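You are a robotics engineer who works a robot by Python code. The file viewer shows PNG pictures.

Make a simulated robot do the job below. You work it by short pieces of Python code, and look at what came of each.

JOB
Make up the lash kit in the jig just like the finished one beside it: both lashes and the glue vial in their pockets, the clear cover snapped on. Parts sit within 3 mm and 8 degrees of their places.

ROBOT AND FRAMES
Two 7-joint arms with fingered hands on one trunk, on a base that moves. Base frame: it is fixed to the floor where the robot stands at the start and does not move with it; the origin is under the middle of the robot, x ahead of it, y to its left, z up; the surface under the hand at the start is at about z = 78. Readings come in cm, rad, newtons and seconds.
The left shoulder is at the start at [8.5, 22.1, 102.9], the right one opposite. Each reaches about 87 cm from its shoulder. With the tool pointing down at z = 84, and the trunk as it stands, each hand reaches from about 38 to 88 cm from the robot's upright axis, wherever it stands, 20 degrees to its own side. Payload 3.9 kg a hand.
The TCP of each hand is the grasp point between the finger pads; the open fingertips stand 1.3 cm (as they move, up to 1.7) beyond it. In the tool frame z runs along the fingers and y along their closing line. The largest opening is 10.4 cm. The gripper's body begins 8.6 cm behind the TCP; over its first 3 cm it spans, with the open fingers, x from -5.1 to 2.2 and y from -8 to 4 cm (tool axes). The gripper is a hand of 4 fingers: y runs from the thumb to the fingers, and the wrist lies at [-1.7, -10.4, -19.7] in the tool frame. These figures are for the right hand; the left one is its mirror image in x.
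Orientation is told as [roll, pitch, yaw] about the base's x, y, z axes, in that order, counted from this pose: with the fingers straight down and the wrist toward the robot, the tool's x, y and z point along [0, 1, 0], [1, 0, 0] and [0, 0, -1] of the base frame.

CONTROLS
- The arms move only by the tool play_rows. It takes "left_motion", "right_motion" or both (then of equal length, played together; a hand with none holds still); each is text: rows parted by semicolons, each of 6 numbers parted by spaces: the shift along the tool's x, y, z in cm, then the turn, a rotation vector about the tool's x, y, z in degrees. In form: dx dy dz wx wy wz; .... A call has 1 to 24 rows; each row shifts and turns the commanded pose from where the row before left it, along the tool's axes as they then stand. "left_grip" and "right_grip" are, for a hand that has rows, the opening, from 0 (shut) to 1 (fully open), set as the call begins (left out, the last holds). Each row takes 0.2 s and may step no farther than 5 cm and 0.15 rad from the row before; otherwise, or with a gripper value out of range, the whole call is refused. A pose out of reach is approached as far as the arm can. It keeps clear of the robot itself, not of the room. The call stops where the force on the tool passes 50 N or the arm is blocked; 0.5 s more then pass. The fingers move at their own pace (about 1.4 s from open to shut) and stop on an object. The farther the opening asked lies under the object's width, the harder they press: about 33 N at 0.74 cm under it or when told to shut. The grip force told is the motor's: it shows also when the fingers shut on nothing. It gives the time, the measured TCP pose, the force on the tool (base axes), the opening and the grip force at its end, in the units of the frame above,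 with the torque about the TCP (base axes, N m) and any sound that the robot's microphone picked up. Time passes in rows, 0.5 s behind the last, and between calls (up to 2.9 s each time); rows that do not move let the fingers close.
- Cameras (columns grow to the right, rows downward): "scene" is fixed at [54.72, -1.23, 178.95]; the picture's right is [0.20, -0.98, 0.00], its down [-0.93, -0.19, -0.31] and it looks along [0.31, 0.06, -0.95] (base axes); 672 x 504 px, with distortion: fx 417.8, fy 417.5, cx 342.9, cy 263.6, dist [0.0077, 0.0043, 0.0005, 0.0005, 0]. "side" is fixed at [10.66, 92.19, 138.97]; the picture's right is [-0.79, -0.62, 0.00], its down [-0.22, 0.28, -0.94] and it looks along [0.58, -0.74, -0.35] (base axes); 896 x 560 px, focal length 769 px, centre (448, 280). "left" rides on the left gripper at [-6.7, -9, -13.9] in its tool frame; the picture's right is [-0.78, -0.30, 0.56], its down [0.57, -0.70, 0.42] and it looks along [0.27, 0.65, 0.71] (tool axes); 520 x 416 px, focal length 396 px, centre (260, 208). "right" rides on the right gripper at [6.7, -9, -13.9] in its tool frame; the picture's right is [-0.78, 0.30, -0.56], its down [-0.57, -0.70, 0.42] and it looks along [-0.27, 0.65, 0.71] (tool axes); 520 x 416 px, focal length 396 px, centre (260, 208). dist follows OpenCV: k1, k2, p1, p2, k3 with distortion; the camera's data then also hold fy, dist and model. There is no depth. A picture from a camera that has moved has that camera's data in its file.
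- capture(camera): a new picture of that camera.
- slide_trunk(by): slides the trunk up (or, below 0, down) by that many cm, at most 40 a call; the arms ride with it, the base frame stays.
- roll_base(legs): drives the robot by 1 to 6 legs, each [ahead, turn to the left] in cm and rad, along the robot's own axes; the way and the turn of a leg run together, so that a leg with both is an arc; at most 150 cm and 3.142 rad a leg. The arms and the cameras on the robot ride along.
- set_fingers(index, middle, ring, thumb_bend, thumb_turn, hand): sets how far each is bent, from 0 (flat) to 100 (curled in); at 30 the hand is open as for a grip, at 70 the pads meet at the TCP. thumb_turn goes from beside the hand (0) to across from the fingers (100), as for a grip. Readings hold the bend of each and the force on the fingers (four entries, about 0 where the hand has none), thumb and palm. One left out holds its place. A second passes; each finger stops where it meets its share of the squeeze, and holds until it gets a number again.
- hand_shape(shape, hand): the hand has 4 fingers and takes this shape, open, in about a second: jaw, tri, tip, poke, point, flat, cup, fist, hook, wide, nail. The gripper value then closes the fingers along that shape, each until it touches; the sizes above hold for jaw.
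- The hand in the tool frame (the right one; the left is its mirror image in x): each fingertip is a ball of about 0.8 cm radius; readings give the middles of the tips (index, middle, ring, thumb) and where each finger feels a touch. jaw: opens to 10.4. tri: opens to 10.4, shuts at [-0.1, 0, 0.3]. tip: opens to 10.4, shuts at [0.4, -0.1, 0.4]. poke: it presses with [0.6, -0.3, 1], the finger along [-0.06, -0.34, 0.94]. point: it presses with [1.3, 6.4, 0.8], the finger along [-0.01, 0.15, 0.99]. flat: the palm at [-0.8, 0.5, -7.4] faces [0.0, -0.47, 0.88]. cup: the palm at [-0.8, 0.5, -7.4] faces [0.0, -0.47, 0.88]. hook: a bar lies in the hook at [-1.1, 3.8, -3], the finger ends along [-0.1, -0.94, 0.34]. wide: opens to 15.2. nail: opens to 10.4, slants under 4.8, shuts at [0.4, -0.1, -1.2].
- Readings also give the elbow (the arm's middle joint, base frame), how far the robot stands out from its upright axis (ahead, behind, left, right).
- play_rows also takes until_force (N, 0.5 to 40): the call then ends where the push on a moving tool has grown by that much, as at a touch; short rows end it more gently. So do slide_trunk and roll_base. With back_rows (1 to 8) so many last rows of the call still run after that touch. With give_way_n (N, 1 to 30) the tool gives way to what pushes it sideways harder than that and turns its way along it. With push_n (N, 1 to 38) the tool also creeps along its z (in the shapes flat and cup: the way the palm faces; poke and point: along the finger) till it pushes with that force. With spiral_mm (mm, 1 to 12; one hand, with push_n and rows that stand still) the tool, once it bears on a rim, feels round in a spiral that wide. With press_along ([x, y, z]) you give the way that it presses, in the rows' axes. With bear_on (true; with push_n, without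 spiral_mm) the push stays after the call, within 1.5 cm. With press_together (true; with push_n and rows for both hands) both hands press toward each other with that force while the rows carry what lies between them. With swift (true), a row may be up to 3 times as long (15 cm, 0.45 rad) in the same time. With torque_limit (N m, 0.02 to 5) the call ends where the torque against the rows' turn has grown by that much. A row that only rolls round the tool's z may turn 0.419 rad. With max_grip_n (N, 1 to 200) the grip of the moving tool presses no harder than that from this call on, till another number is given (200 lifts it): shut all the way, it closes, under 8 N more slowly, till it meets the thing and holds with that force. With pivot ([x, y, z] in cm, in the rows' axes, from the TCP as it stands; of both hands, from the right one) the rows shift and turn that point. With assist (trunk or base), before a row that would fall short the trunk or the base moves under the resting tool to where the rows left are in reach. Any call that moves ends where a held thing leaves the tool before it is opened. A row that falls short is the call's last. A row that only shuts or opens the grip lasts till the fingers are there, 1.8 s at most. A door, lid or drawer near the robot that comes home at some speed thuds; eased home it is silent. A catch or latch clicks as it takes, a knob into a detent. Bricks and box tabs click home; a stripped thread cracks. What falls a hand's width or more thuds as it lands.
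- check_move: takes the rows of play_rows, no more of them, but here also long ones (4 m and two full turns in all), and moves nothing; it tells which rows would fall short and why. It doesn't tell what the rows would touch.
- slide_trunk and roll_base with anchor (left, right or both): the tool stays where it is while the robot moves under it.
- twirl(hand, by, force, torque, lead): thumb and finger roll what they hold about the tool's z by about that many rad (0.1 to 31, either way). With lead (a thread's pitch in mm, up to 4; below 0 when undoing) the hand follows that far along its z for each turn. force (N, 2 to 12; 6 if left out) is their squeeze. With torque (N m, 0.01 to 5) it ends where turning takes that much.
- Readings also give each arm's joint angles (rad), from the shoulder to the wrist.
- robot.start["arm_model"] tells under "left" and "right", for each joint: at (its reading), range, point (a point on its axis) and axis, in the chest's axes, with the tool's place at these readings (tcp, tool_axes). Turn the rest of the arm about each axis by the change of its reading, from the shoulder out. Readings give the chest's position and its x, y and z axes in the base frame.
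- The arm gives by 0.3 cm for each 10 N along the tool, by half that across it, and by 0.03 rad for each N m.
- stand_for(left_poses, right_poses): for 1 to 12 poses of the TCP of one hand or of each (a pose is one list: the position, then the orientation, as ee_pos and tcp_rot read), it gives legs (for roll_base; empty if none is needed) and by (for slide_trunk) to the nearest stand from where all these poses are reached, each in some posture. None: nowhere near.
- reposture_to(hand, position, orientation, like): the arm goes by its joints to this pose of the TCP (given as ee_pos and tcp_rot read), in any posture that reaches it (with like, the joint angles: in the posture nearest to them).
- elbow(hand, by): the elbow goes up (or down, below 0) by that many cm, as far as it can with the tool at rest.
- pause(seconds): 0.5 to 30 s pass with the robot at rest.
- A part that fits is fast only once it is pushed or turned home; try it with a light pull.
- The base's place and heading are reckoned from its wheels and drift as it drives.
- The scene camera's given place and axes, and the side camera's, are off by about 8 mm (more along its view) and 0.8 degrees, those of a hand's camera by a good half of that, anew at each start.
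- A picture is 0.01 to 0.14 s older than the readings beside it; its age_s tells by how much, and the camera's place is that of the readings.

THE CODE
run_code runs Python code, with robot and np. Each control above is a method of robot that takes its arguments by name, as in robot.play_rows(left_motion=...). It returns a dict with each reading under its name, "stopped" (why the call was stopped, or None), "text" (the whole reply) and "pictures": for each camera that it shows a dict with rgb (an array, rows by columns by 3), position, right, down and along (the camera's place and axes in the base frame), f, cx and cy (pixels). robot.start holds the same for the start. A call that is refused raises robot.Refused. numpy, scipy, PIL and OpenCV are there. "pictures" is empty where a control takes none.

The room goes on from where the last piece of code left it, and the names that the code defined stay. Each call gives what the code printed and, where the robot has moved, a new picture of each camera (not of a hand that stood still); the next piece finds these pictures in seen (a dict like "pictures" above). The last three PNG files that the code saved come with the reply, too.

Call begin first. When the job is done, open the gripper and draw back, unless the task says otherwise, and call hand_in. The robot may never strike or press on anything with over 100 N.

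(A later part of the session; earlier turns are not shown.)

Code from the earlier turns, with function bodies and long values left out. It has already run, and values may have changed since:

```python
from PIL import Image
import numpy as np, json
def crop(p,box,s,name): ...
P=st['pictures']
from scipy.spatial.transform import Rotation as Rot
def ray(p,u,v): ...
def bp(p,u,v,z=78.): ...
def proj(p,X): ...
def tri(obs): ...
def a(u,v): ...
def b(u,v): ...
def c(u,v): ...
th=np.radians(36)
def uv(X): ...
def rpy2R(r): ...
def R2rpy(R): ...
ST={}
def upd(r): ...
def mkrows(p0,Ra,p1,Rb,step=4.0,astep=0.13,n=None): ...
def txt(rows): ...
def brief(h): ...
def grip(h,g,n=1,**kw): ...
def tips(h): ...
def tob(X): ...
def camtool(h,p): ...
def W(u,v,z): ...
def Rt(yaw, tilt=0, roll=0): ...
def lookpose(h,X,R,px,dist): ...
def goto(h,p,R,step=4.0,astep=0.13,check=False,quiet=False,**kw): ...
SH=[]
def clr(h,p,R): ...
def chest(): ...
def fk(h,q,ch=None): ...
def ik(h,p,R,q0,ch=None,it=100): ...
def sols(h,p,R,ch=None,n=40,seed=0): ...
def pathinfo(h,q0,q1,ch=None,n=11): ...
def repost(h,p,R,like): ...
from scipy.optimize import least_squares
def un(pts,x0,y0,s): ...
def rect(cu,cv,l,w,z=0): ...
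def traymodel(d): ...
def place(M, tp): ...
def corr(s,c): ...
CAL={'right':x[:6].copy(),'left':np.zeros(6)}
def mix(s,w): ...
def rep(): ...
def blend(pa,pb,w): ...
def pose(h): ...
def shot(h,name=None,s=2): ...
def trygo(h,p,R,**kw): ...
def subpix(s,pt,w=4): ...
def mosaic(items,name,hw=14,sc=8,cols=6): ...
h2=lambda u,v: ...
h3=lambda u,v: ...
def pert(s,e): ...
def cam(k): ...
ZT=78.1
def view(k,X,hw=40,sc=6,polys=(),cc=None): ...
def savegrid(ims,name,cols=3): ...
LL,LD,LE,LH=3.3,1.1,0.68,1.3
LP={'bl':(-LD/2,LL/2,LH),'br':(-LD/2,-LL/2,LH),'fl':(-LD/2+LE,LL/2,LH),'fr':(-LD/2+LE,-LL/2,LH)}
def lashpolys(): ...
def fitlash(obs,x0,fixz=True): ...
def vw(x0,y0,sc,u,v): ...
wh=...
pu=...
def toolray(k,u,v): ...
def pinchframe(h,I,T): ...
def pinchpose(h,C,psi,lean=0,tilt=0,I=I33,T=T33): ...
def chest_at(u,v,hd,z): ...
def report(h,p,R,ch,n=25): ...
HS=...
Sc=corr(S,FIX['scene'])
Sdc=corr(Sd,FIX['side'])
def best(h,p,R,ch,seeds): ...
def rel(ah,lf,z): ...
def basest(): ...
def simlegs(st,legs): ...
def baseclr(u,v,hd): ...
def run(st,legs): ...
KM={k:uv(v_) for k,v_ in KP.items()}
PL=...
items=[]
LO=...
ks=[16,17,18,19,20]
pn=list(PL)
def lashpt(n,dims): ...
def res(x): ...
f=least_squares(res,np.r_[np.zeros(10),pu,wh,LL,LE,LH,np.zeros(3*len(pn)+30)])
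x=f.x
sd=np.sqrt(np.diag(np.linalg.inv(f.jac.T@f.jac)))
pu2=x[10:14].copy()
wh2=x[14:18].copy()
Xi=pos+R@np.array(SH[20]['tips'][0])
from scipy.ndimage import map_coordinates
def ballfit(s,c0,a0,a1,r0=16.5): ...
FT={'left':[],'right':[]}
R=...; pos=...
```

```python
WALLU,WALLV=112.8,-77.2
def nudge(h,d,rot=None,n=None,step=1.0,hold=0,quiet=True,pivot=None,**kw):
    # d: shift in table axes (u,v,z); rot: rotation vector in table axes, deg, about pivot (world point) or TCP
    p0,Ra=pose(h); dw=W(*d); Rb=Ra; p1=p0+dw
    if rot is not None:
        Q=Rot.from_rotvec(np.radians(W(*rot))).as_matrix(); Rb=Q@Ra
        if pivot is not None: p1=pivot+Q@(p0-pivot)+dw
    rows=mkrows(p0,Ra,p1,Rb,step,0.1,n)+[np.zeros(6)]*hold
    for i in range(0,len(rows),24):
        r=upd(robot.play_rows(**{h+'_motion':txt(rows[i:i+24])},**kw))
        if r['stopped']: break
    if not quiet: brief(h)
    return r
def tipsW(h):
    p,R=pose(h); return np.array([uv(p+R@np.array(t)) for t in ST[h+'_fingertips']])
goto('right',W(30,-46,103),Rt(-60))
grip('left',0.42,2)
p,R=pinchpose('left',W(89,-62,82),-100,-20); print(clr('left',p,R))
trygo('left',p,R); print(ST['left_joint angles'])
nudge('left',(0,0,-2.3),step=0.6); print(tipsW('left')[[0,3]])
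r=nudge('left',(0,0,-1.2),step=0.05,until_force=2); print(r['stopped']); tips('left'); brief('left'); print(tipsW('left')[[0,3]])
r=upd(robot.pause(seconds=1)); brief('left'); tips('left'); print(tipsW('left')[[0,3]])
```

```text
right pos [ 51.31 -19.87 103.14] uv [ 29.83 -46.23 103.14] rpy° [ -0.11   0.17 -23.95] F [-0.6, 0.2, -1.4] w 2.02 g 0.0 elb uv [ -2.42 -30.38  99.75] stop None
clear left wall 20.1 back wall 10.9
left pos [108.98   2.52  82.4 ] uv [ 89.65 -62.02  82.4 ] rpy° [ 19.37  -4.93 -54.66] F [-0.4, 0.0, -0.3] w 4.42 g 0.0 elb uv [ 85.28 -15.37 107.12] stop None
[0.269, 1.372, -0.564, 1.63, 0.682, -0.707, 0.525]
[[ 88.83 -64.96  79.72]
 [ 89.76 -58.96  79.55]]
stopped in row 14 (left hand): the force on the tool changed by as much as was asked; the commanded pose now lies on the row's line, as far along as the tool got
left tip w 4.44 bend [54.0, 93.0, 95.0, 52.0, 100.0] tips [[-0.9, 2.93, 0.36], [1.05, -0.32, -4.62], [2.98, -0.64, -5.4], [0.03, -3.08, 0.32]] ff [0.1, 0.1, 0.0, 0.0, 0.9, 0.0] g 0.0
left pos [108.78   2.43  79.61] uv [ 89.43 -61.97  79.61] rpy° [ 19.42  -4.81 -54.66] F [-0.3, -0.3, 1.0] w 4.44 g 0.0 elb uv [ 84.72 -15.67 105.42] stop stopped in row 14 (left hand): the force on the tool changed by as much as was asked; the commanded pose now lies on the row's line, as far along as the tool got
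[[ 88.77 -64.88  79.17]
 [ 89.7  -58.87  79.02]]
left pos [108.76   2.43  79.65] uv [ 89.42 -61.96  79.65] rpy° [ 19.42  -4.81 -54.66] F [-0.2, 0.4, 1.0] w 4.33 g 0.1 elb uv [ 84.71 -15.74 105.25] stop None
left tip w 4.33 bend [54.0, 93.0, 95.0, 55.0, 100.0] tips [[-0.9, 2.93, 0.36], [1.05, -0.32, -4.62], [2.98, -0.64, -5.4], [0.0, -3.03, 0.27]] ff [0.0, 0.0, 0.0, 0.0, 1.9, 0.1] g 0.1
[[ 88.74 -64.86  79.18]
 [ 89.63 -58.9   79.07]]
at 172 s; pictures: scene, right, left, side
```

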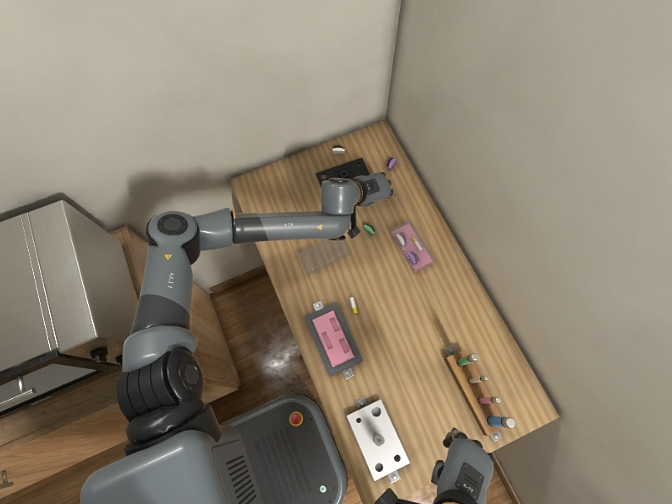

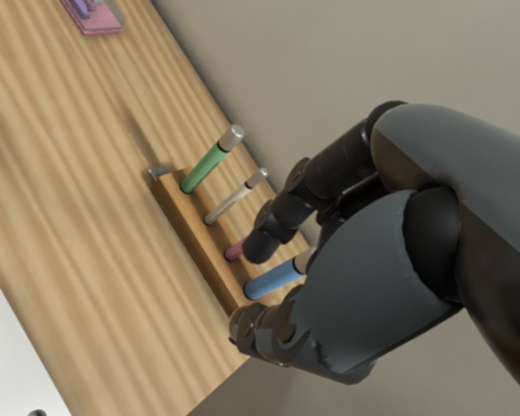

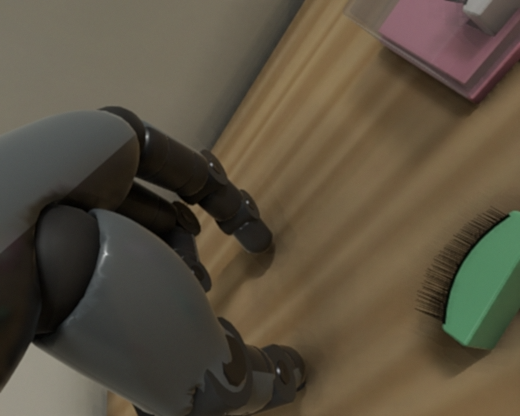

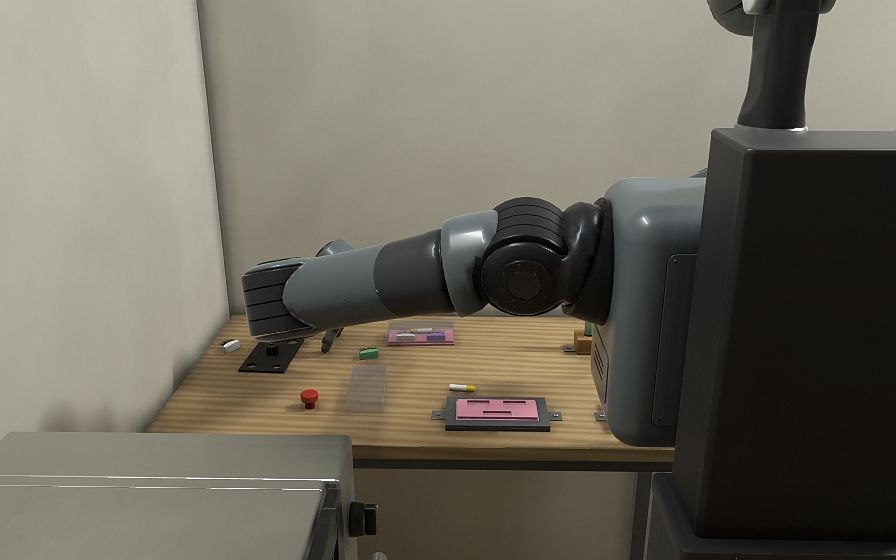

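```python
ZT=78.2; LL=3.38
for k in list(LP): LP[k]=tuple(lashpt(k,(LL,LE,LH))[0])
nudge('left',(0,0,6),step=1.5)
HS.append((-1.7,-13.5,-23.8,5.7))
def clrall(h,p,R):
    m=np.array([-1 if h=='left' else 1,1,1])
    pts=np.array([uv(p+R@(np.array(s[:3])*m)) for s in HS]); r=np.array([s[3] for s in HS])
    print('left wall',WALLU-pts[:,0]-r,'\nback wall',pts[:,1]-r-WALLV,'\ntable',pts[:,2]-r-ZT)
def endC(l,z): return place(np.array([[-LD/2+LE/2,0,0]]),[l[0],l[1],z,l[3]])[0]
I33,T33=(0.89,2.36,0.42),(0.0,-2.52,0.29)
def pinchpose(h,C,psi,lean=0,tilt=0,I=None,T=None):
    m,F=pinchframe(h,I or I33,T or T33); R=Rt(psi,tilt,-lean)@F.T
    return np.array(C)-R@m,R
for lean in(-25,-30):
    p,R=pinchpose('left',endC(wh2,79.2),wh2[3]-90,lean); clrall('left',p,R)
    m,q=best('left',p,R,None,[ST['left_joint angles']]); print(m,q,uv(fk('left',q)[2][3]))
trygo('left',p+W(-7,0,8),R); print(ST['left_joint angles'])
trygo('left',p+W(-1,0,3),R); print(ST['left_joint angles'])
s=shot('left'); k=len(SH)-1
```

```text
left wall [ 6.27  6.83  7.94  5.51  3.37  9.52  4.78  3.5   3.54  4.07  5.53  2.98  2.89  2.49 11.18  2.84] 
back wall [14.31 14.48 14.58 14.25 13.7  15.84 14.65 19.86 20.9  21.94 21.55 20.25 22.92 25.98 28.44 29.59] 
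table [ 0.19  1.75  3.87  4.41  5.84  7.65  9.96  0.03  1.43  3.85  7.27  8.64 10.87 13.53  7.96 16.74]
0.9009895815786164 [ 0.46  1.33 -0.6   0.94  1.86 -0.53 -1.05] [ 84.54 -18.7  107.35]
left wall [ 6.28  6.97  8.25  5.88  3.86 10.12  5.58  3.49  3.67  4.41  6.16  3.88  3.99  3.87 11.87  4.47] 
back wall [14.31 14.55 14.74 14.43 13.95 16.14 15.05 19.86 20.97 22.11 21.86 20.7  23.47 26.67 28.79 30.41] 
table [ 0.19  1.65  3.67  4.4   6.01  7.27  9.98  0.02  1.32  3.6   6.88  8.25 10.31 12.75  6.79 15.75]
0.9866688935252934 [ 0.45  1.41 -0.75  1.06  1.88 -0.35 -0.98] [ 85.2  -17.55 108.91]
left pos [116.05  11.13  87.82] uv [100.43 -59.21  87.82] rpy° [ 29.56  -6.59 -72.71] F [-0.3, 0.1, -0.5] w 4.43 g 0.0 elb uv [ 86.51 -12.89 114.89] stop None
[0.199, 1.667, -0.588, 1.532, 1.288, -0.311, -0.192]
left pos [120.78  14.12  82.69] uv [106.01 -59.57  82.69] rpy° [ 29.45  -6.53 -72.14] F [0.4, 0.4, -0.5] w 4.43 g 0.1 elb uv [ 85.72 -15.85 109.63] stop None
[0.328, 1.454, -0.593, 1.201, 1.628, -0.377, -0.731]
shot 35
at 175 s; pictures: scene, left, side
```

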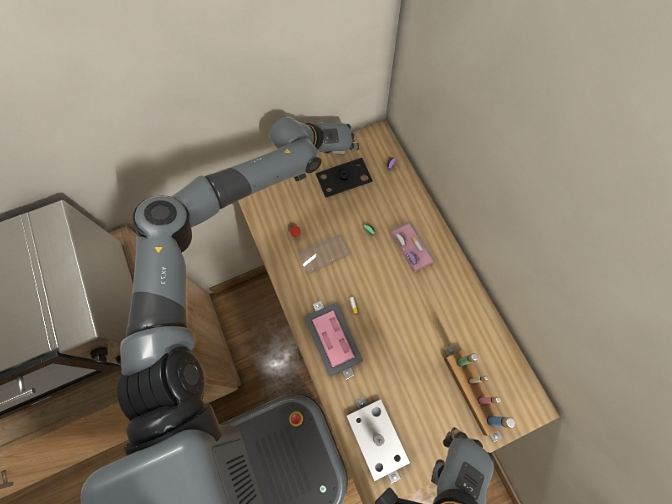

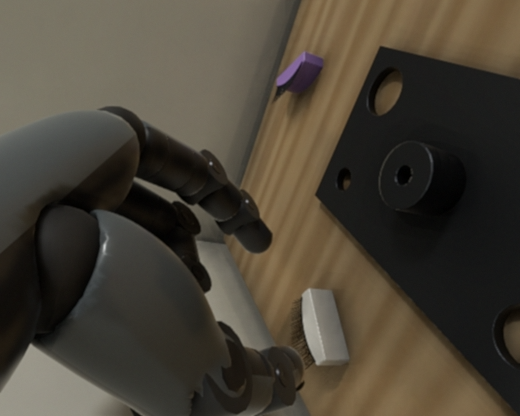

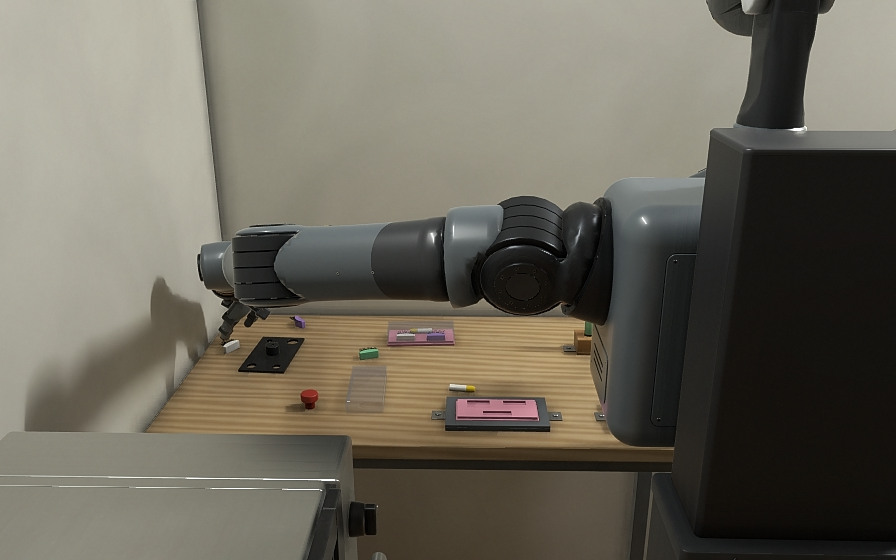

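```python
wr=uv(fk('left',ST['left_joint angles'])[2][5]); o,d=ray(Sdc,196,268); o=uv(o);d=uv(d); print(wr,'wrist edge (map frame, wall 112)',o+d*(wr[1]-o[1])/d[1])
wh2[2]=ZT+.03; pu2[2]=ZT+.05
savegrid([view(k,endC(wh2,79),52,9,[place(P_,wh2) for P_ in lashpolys()])],'a.png',1)
savegrid([view(k,endC(pu2,79),32,9,[place(P_,pu2) for P_ in lashpolys()])],'b.png',1)
```

```text
[102.12 -45.11  99.31] wrist edge (map frame, wall 112) [105.44 -45.11  98.95]
view 35 269 271 9
view 35 264 39 9
at 175 s; pictures: a.png, b.png
```

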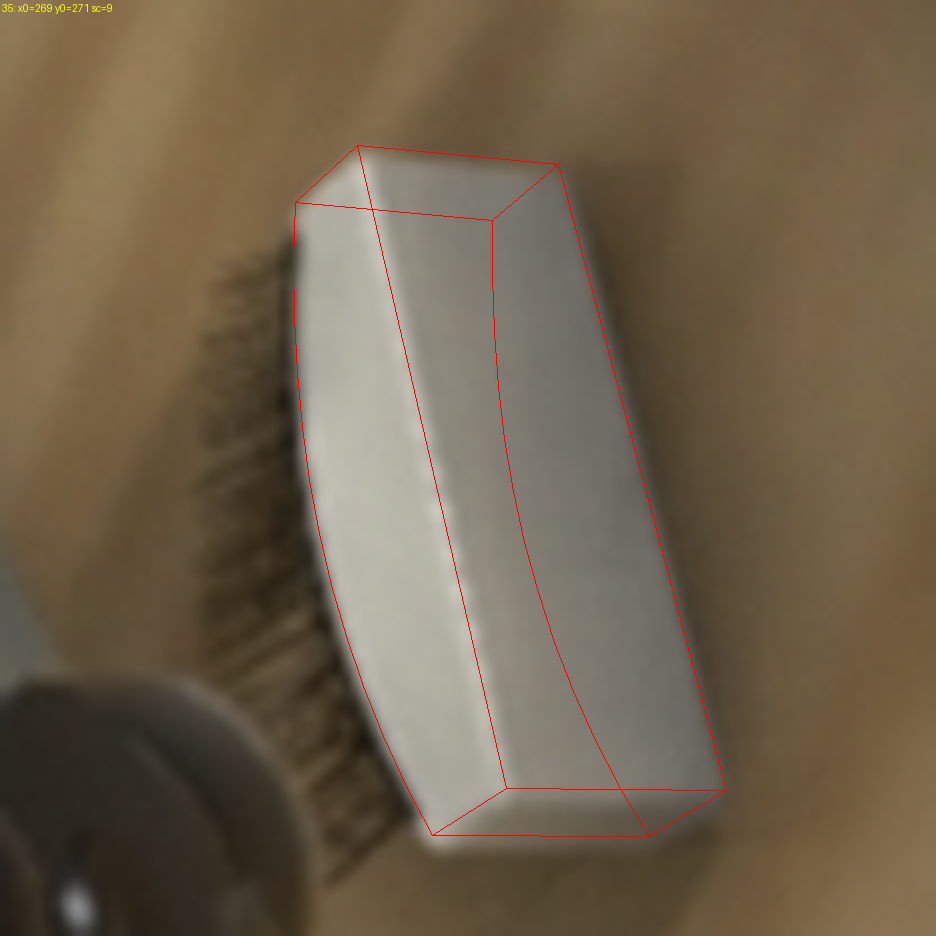

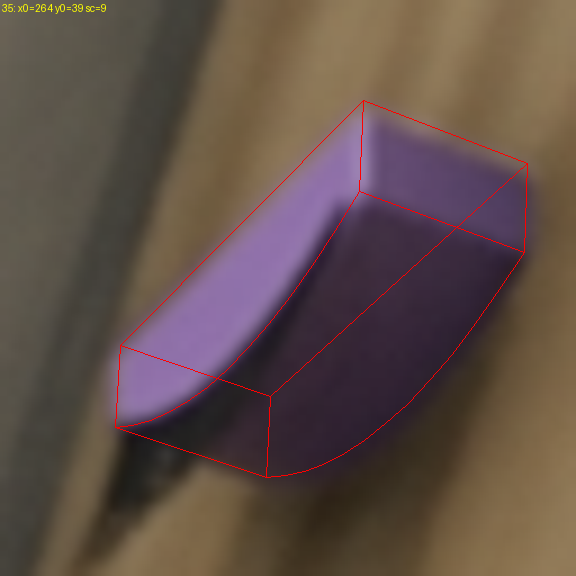

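```python
def inlash(l,X):  # X in uvz -> (f, l, z)
    return (Rot.from_euler('z',-l[3],degrees=True).as_matrix()@(np.array(X)-l[:3]).T).T
def servo(h,p,R,tol=0.06,it=3,**kw):
    for i in range(it):
        p0,Ra=pose(h); e=np.linalg.norm(p-p0); ea=np.degrees(Rot.from_matrix(Ra.T@R).magnitude())
        if e<tol and ea<0.35: break
        r=upd(robot.play_rows(**{h+'_motion':txt(mkrows(p0,Ra,p,R,0.5,0.05)+[np.zeros(6)])},**kw))
        if r['stopped']: print(r['stopped']); break
p,R=pinchpose('left',endC(wh2,79.22),wh2[3]-90,-30)
servo('left',p+[0,0,1.6],R); print(inlash(wh2,tipsW('left')[[0,3]]))
r=nudge('left',(0,0,-1.5),step=0.2,until_force=3); print(r['stopped']); brief('left'); tips('left'); print(inlash(wh2,tipsW('left')[[0,3]]))
s=shot('left'); k=len(SH)-1
savegrid([view(k,endC(wh2,79),90,5,[place(P_,wh2) for P_ in lashpolys()])],'a.png',1)
```

```text
[[-0.16 -3.07  2.57]
 [-0.23  2.99  2.38]]
None
left pos [121.65  14.96  79.9 ] uv [107.21 -59.4   79.9 ] rpy° [ 29.45  -6.53 -72.65] F [-0.1, -0.3, -0.1] w 4.43 g 0.0 elb uv [ 85.22 -16.77 107.28] stop None
left tip w 4.43 bend [54.0, 93.0, 95.0, 52.0, 100.0] tips [[-0.9, 2.93, 0.36], [1.05, -0.32, -4.62], [2.98, -0.64, -5.4], [0.03, -3.06, 0.33]] ff [0.0, 0.0, 0.0, 0.0, 0.0, 0.1] g 0.0
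[[-0.21 -3.09  1.27]
 [-0.27  2.97  1.07]]
shot 36
view 36 184 206 5
at 180 s; pictures: scene, left, side, a.png
```

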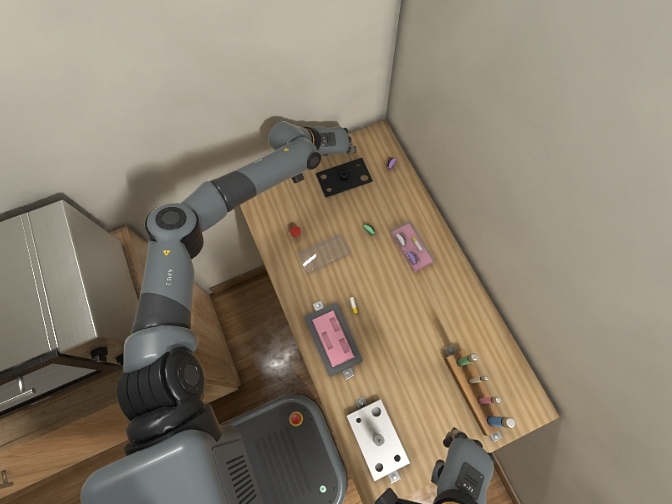

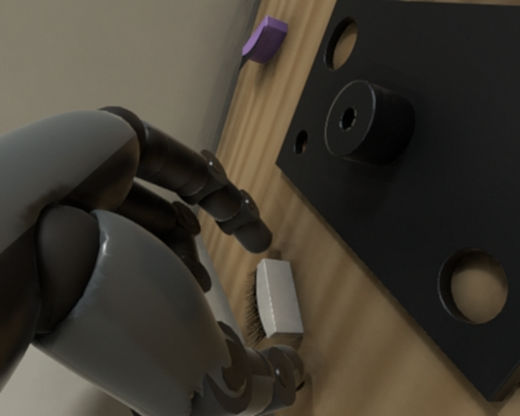

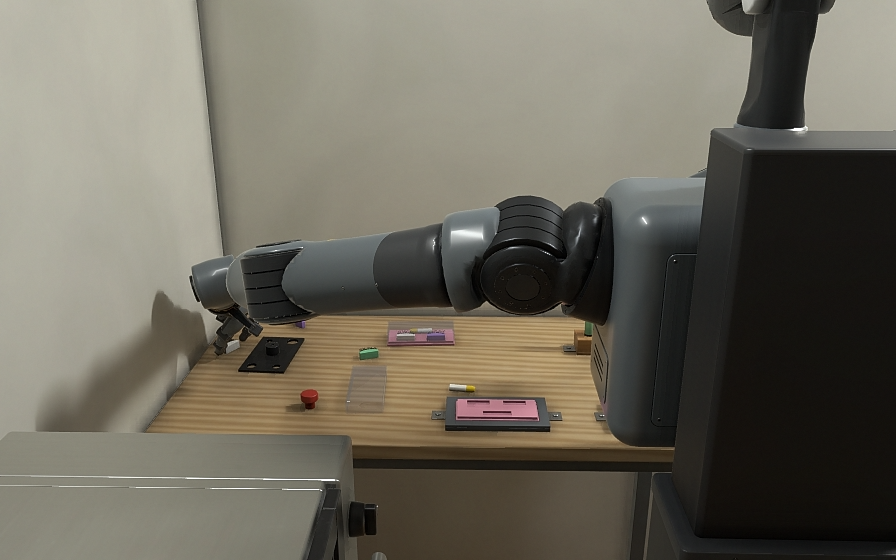

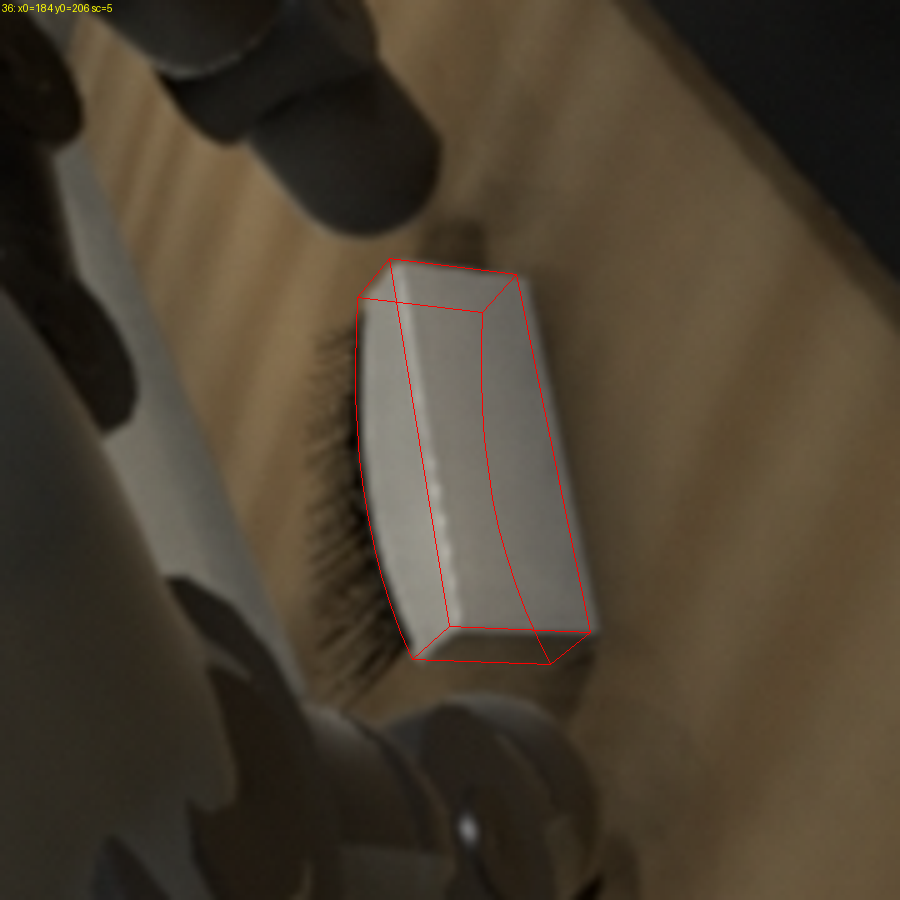

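```python
fh=np.array([np.cos(np.radians(wh2[3])),np.sin(np.radians(wh2[3])),0])
r=nudge('left',(0,0,-0.17),rot=fh*1.2,n=3,hold=1,until_force=3); print(r['stopped']); print(inlash(wh2,tipsW('left')[[0,3]]),ST['left_finger forces'])
r=grip('left',0.0,3,max_grip_n=5); tips('left'); print(r['stopped'],inlash(wh2,tipsW('left')[[0,3]]))
r=upd(robot.pause(seconds=1)); tips('left'); brief('left')
s=shot('left'); k=len(SH)-1
savegrid([view(k,endC(wh2,79),90,5,[place(P_,wh2) for P_ in lashpolys()])],'a.png',1)
```

```text
None
[[-0.29 -3.11  0.93]
 [-0.35  2.95  0.87]] [0.1, 0.0, 0.0, 0.0, 0.2, 0.0]
left tip w 2.86 bend [59.0, 98.0, 100.0, 58.0, 100.0] tips [[-0.91, 2.24, 0.5], [1.13, -0.32, -5.32], [2.96, -0.69, -6.11], [-0.01, -2.47, 0.34]] ff [4.2, 0.0, 0.0, 0.0, 4.2, 0.1] g 4.8
None [[-0.31 -2.46  0.8 ]
 [-0.29  2.34  0.95]]
left tip w 2.86 bend [59.0, 99.0, 100.0, 58.0, 100.0] tips [[-0.91, 2.24, 0.5], [1.04, -0.21, -5.5], [2.99, -0.49, -6.27], [-0.01, -2.47, 0.34]] ff [4.3, 0.0, 0.1, 0.1, 4.1, 0.1] g 5.2
left pos [121.67  14.88  79.8 ] uv [107.18 -59.48  79.8 ] rpy° [ 29.56  -5.16 -72.59] F [-0.3, -0.2, 0.5] w 2.86 g 5.2 elb uv [ 84.92 -17.33 107.19] stop None
shot 37
view 37 181 208 5
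at 184 s; pictures: scene, left, side, a.png
```

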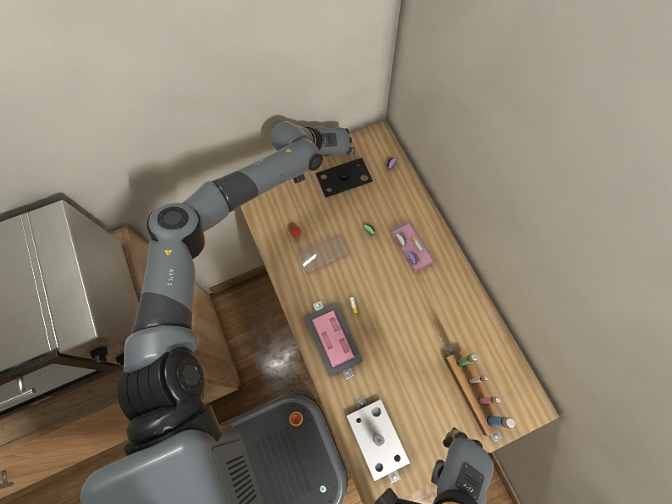

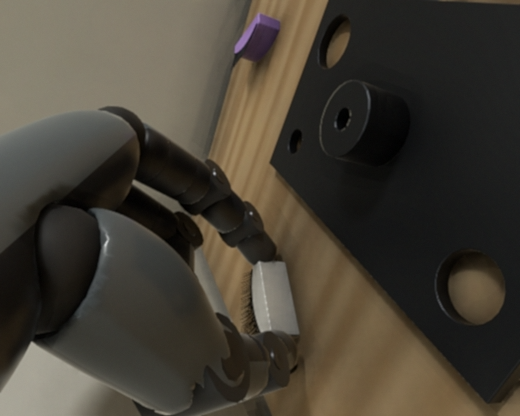

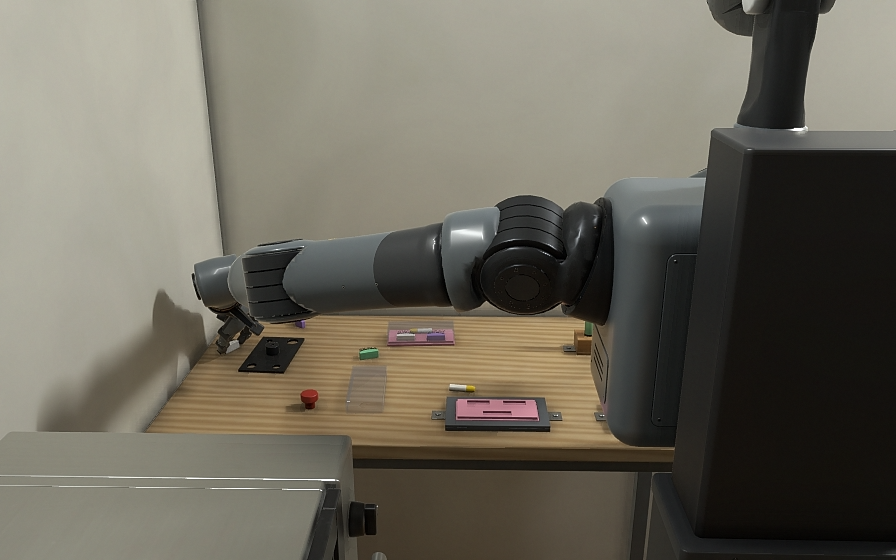

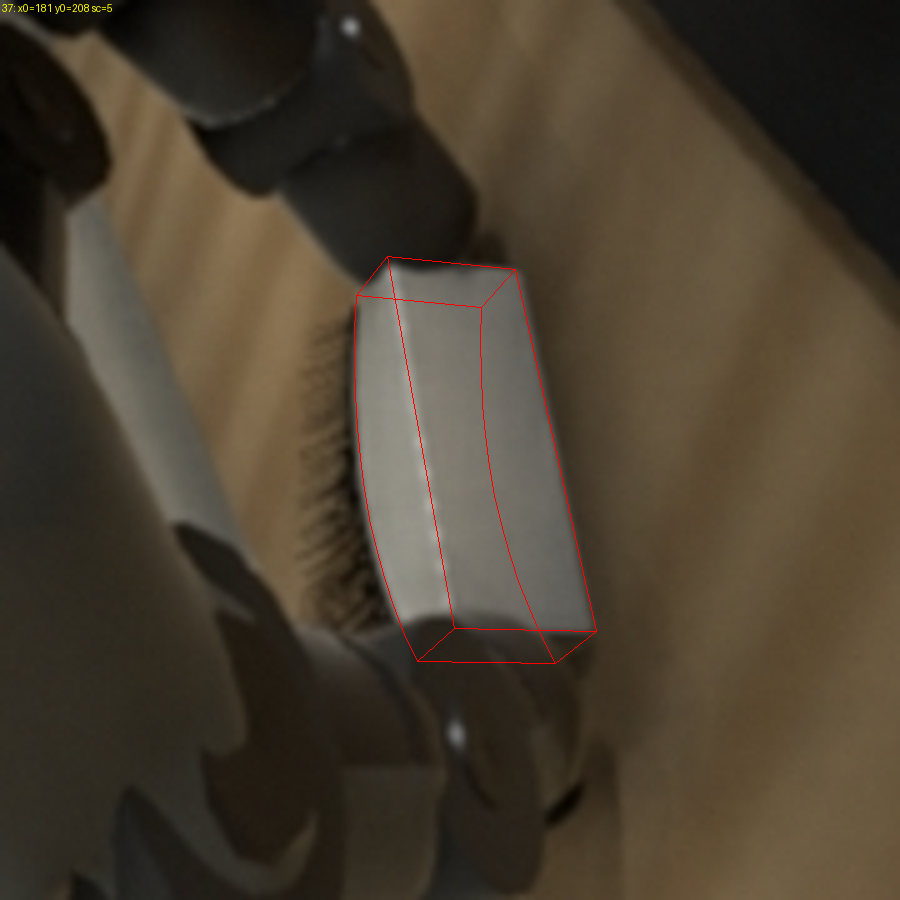

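```python
def lashT(l): return W(*l[:3]),Rot.from_euler('z',th+np.radians(l[3])).as_matrix()
def intool(hp,op): return hp[1].T@(op[0]-hp[0]),hp[1].T@op[1]
def inworld(hp,rel_): return hp[0]+hp[1]@rel_[0],hp[1]@rel_[1]
def polysT(op,polys): return [op[0]+np.array(P_)@op[1].T for P_ in polys]
def descr(op):
    e=Rot.from_matrix(Rot.from_euler('z',-th).as_matrix()@op[1]).as_euler('xyz',degrees=True); return np.r_[uv(op[0]),e]
HELD=intool(SH[k]['pose'],lashT(wh2))
r=nudge('left',(0,0,1.0),step=0.3); r=nudge('left',(-1,0,4),step=0.8); print(r['stopped']); tips('left')
s=shot('left'); k=len(SH)-1; op=inworld(s['pose'],HELD); print(descr(op))
savegrid([view(k,op[0]+[0,0,.8],90,5,polysT(op,lashpolys()))],'a.png',1)
```

```text
None
left tip w 2.85 bend [59.0, 99.0, 100.0, 58.0, 100.0] tips [[-0.9, 2.07, 0.55], [1.04, -0.21, -5.5], [2.99, -0.49, -6.27], [-0.01, -2.47, 0.34]] ff [4.2, 0.0, 0.0, 0.0, 4.2, 0.0] g 5.2
shot 38
[106.37 -59.14  83.27   0.    -0.08 -26.7 ]
view 38 179 210 5
at 187 s; pictures: scene, left, side, a.png
```

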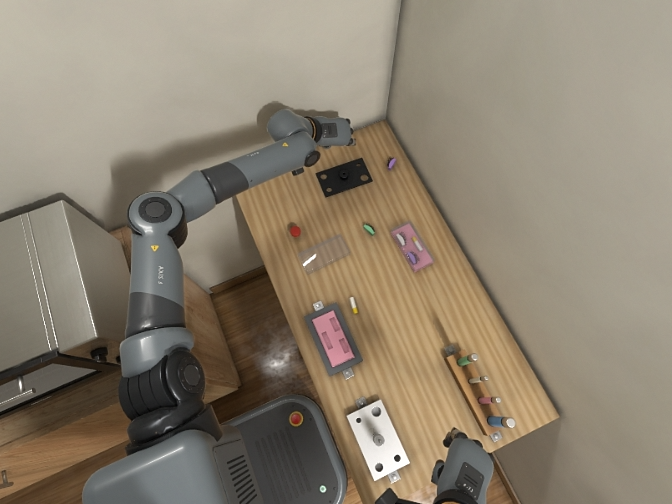

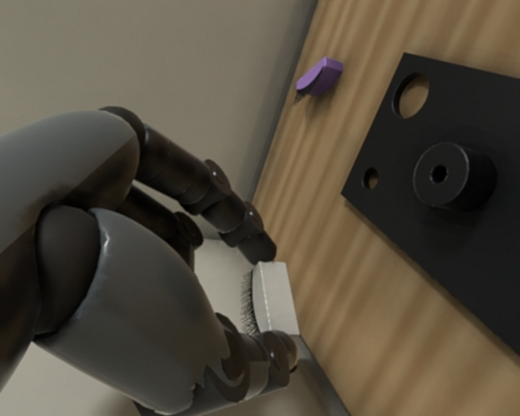

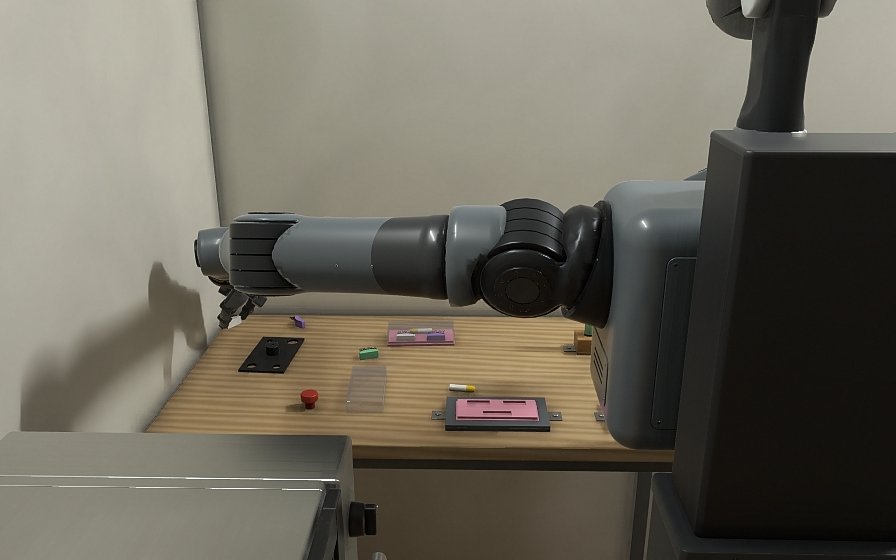

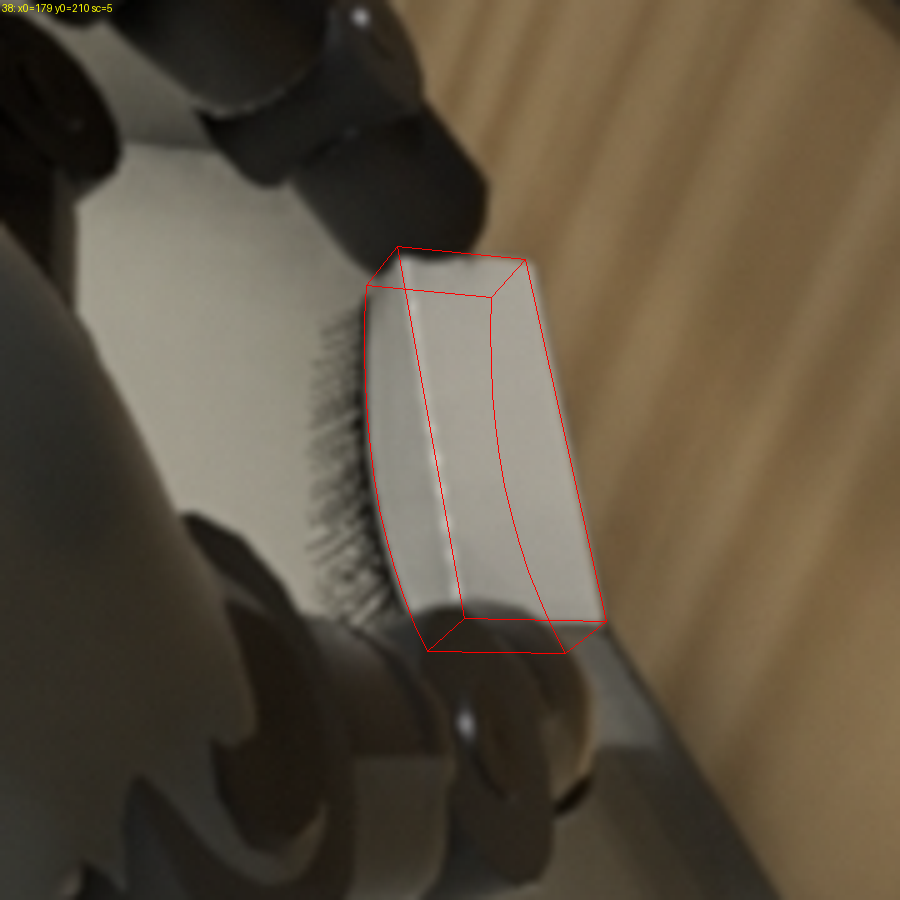

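```python
def handfor(op,rel_): R=op[1]@rel_[1].T; return op[0]-R@rel_[0],R
for l in[(92,-56,88,-15),(70.5,-52.5,85,20)]:
    p,R=handfor(lashT(l),HELD)
    if not trygo('left',p,R,step=2.0,astep=0.07): break
    print(ST['left_joint angles'],ST['left_finger forces'])
s=shot('left'); k=len(SH)-1; op=inworld(s['pose'],HELD); print(descr(op))
savegrid([view(k,op[0]+[0,0,.8],90,5,polysT(op,lashpolys()))],'a.png',1)
```

```text
left pos [111.1   10.17  87.98] uv [ 95.86 -57.08  87.98] rpy° [ 29.62  -5.21 -64.  ] F [-0.3, 1.5, -0.5] w 1.65 g 0.1 elb uv [ 86.4  -11.07 116.71] stop stopped in row 8 (left hand): the held thing left the tool; the commanded pose is now the measured one
[-0.03, 1.758, -0.457, 1.747, 0.691, -0.415, 0.562] [0.1, 0.1, 0.0, 0.0, 0.0, 0.0]
left pos [87.67 -1.4  86.6 ] uv [ 70.1  -52.66  86.6 ] rpy° [ 29.62  -5.5  -26.24] F [-0.3, 0.1, -0.8] w 0.02 g 4.9 elb uv [ 81.54 -20.55 100.39] stop None
[0.443, 1.084, -0.757, 2.135, 0.227, -1.878, 1.159] [0.0, 0.0, 0.0, 0.0, 0.0, 0.0]
shot 39
[ 70.18 -52.46  85.15  -0.25  -0.13  19.67]
view 39 179 210 5
at 193 s; pictures: scene, left, side, a.png
```

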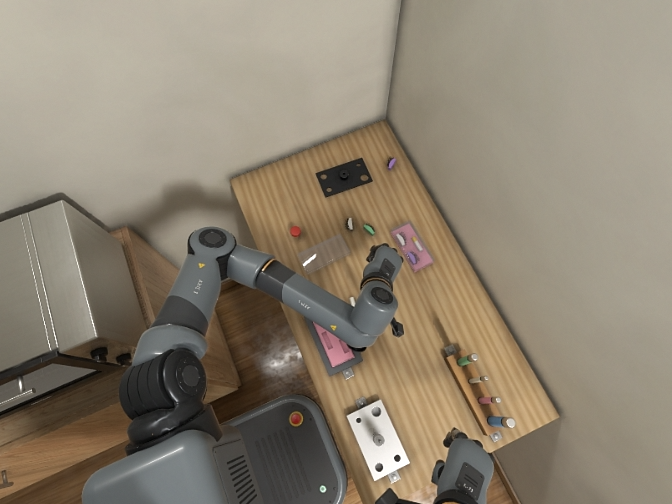

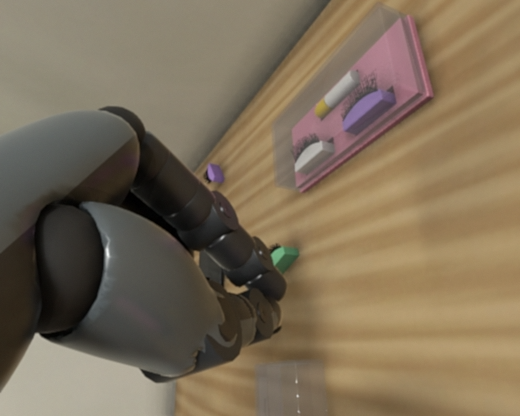

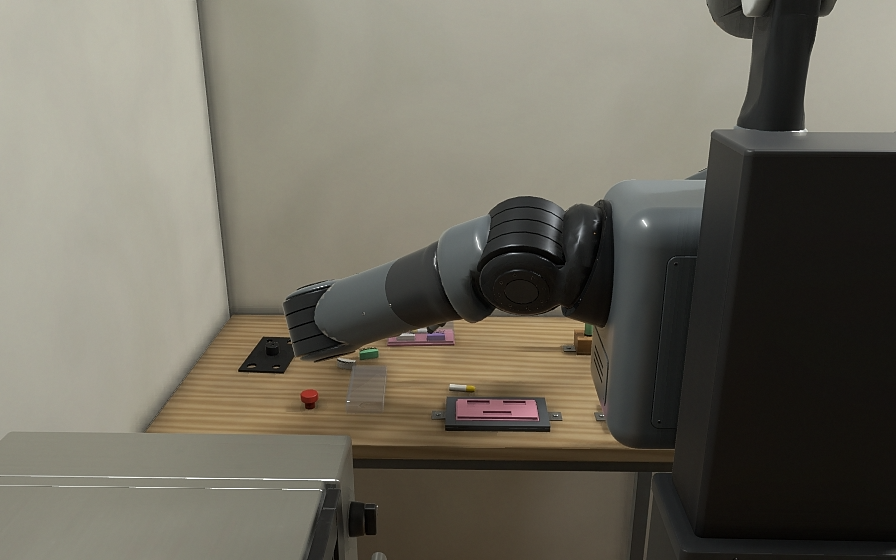

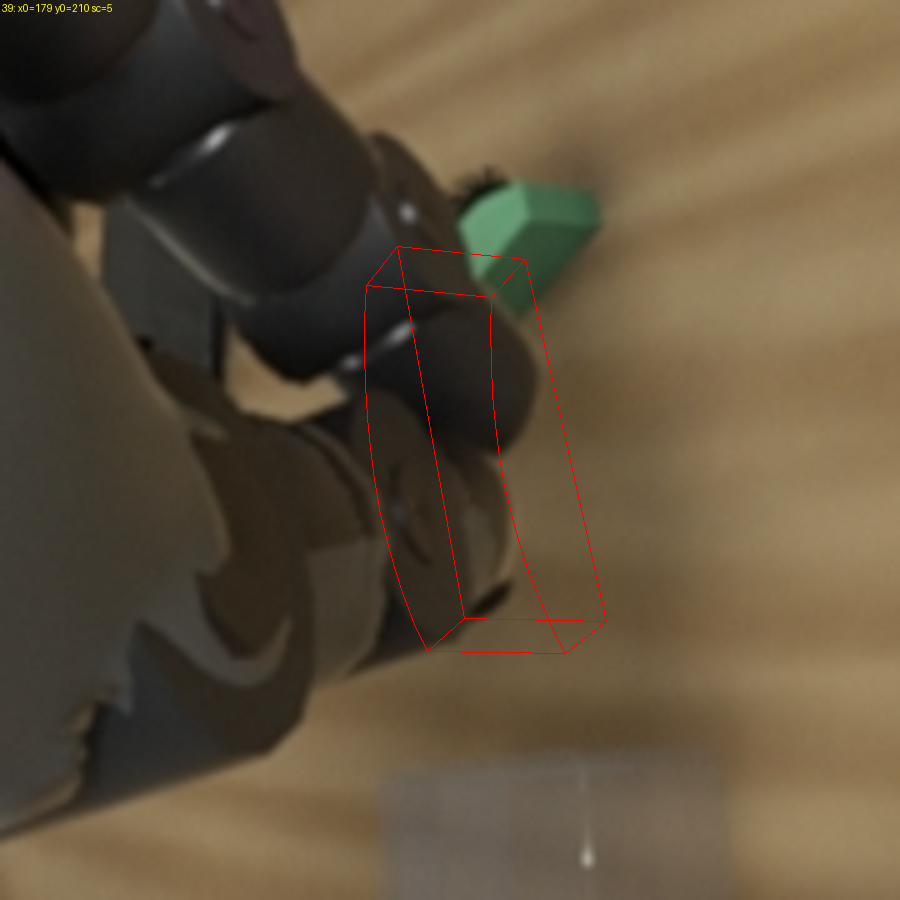

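```python
sc=dict(Sc); sc['rgb']=seen['scene']['rgb']
X=bp(Sc,350,224,79)+W(.8,.3,0); print(uv(X))
savegrid([np.array(Image.fromarray(im).crop((280,135,440,285)).resize((800,750),Image.BICUBIC)) for im in(P['scene']['rgb'],seen['scene']['rgb'])],'c.png',2)
grip('left',0.4,2); nudge('left',(0,0,4))
R=Rt(-55); p=lookpose('left',X,R,(370,240),22); print(uv(p))
if trygo('left',p+[0,0,1],R): s=shot('left','a.png',2)
```

```text
[ 84.93 -52.85  79.  ]
[ 87.77 -48.73  84.19]
left pos [99.35 12.16 85.15] uv [ 87.52 -48.56  85.15] rpy° [ -0.17   0.4  -18.85] F [0.4, 0.6, -0.2] w 4.05 g 0.0 elb uv [ 84.84  -4.06 103.5 ] stop None
shot 40
at 198 s; pictures: scene, left, side, c.png, a.png
```

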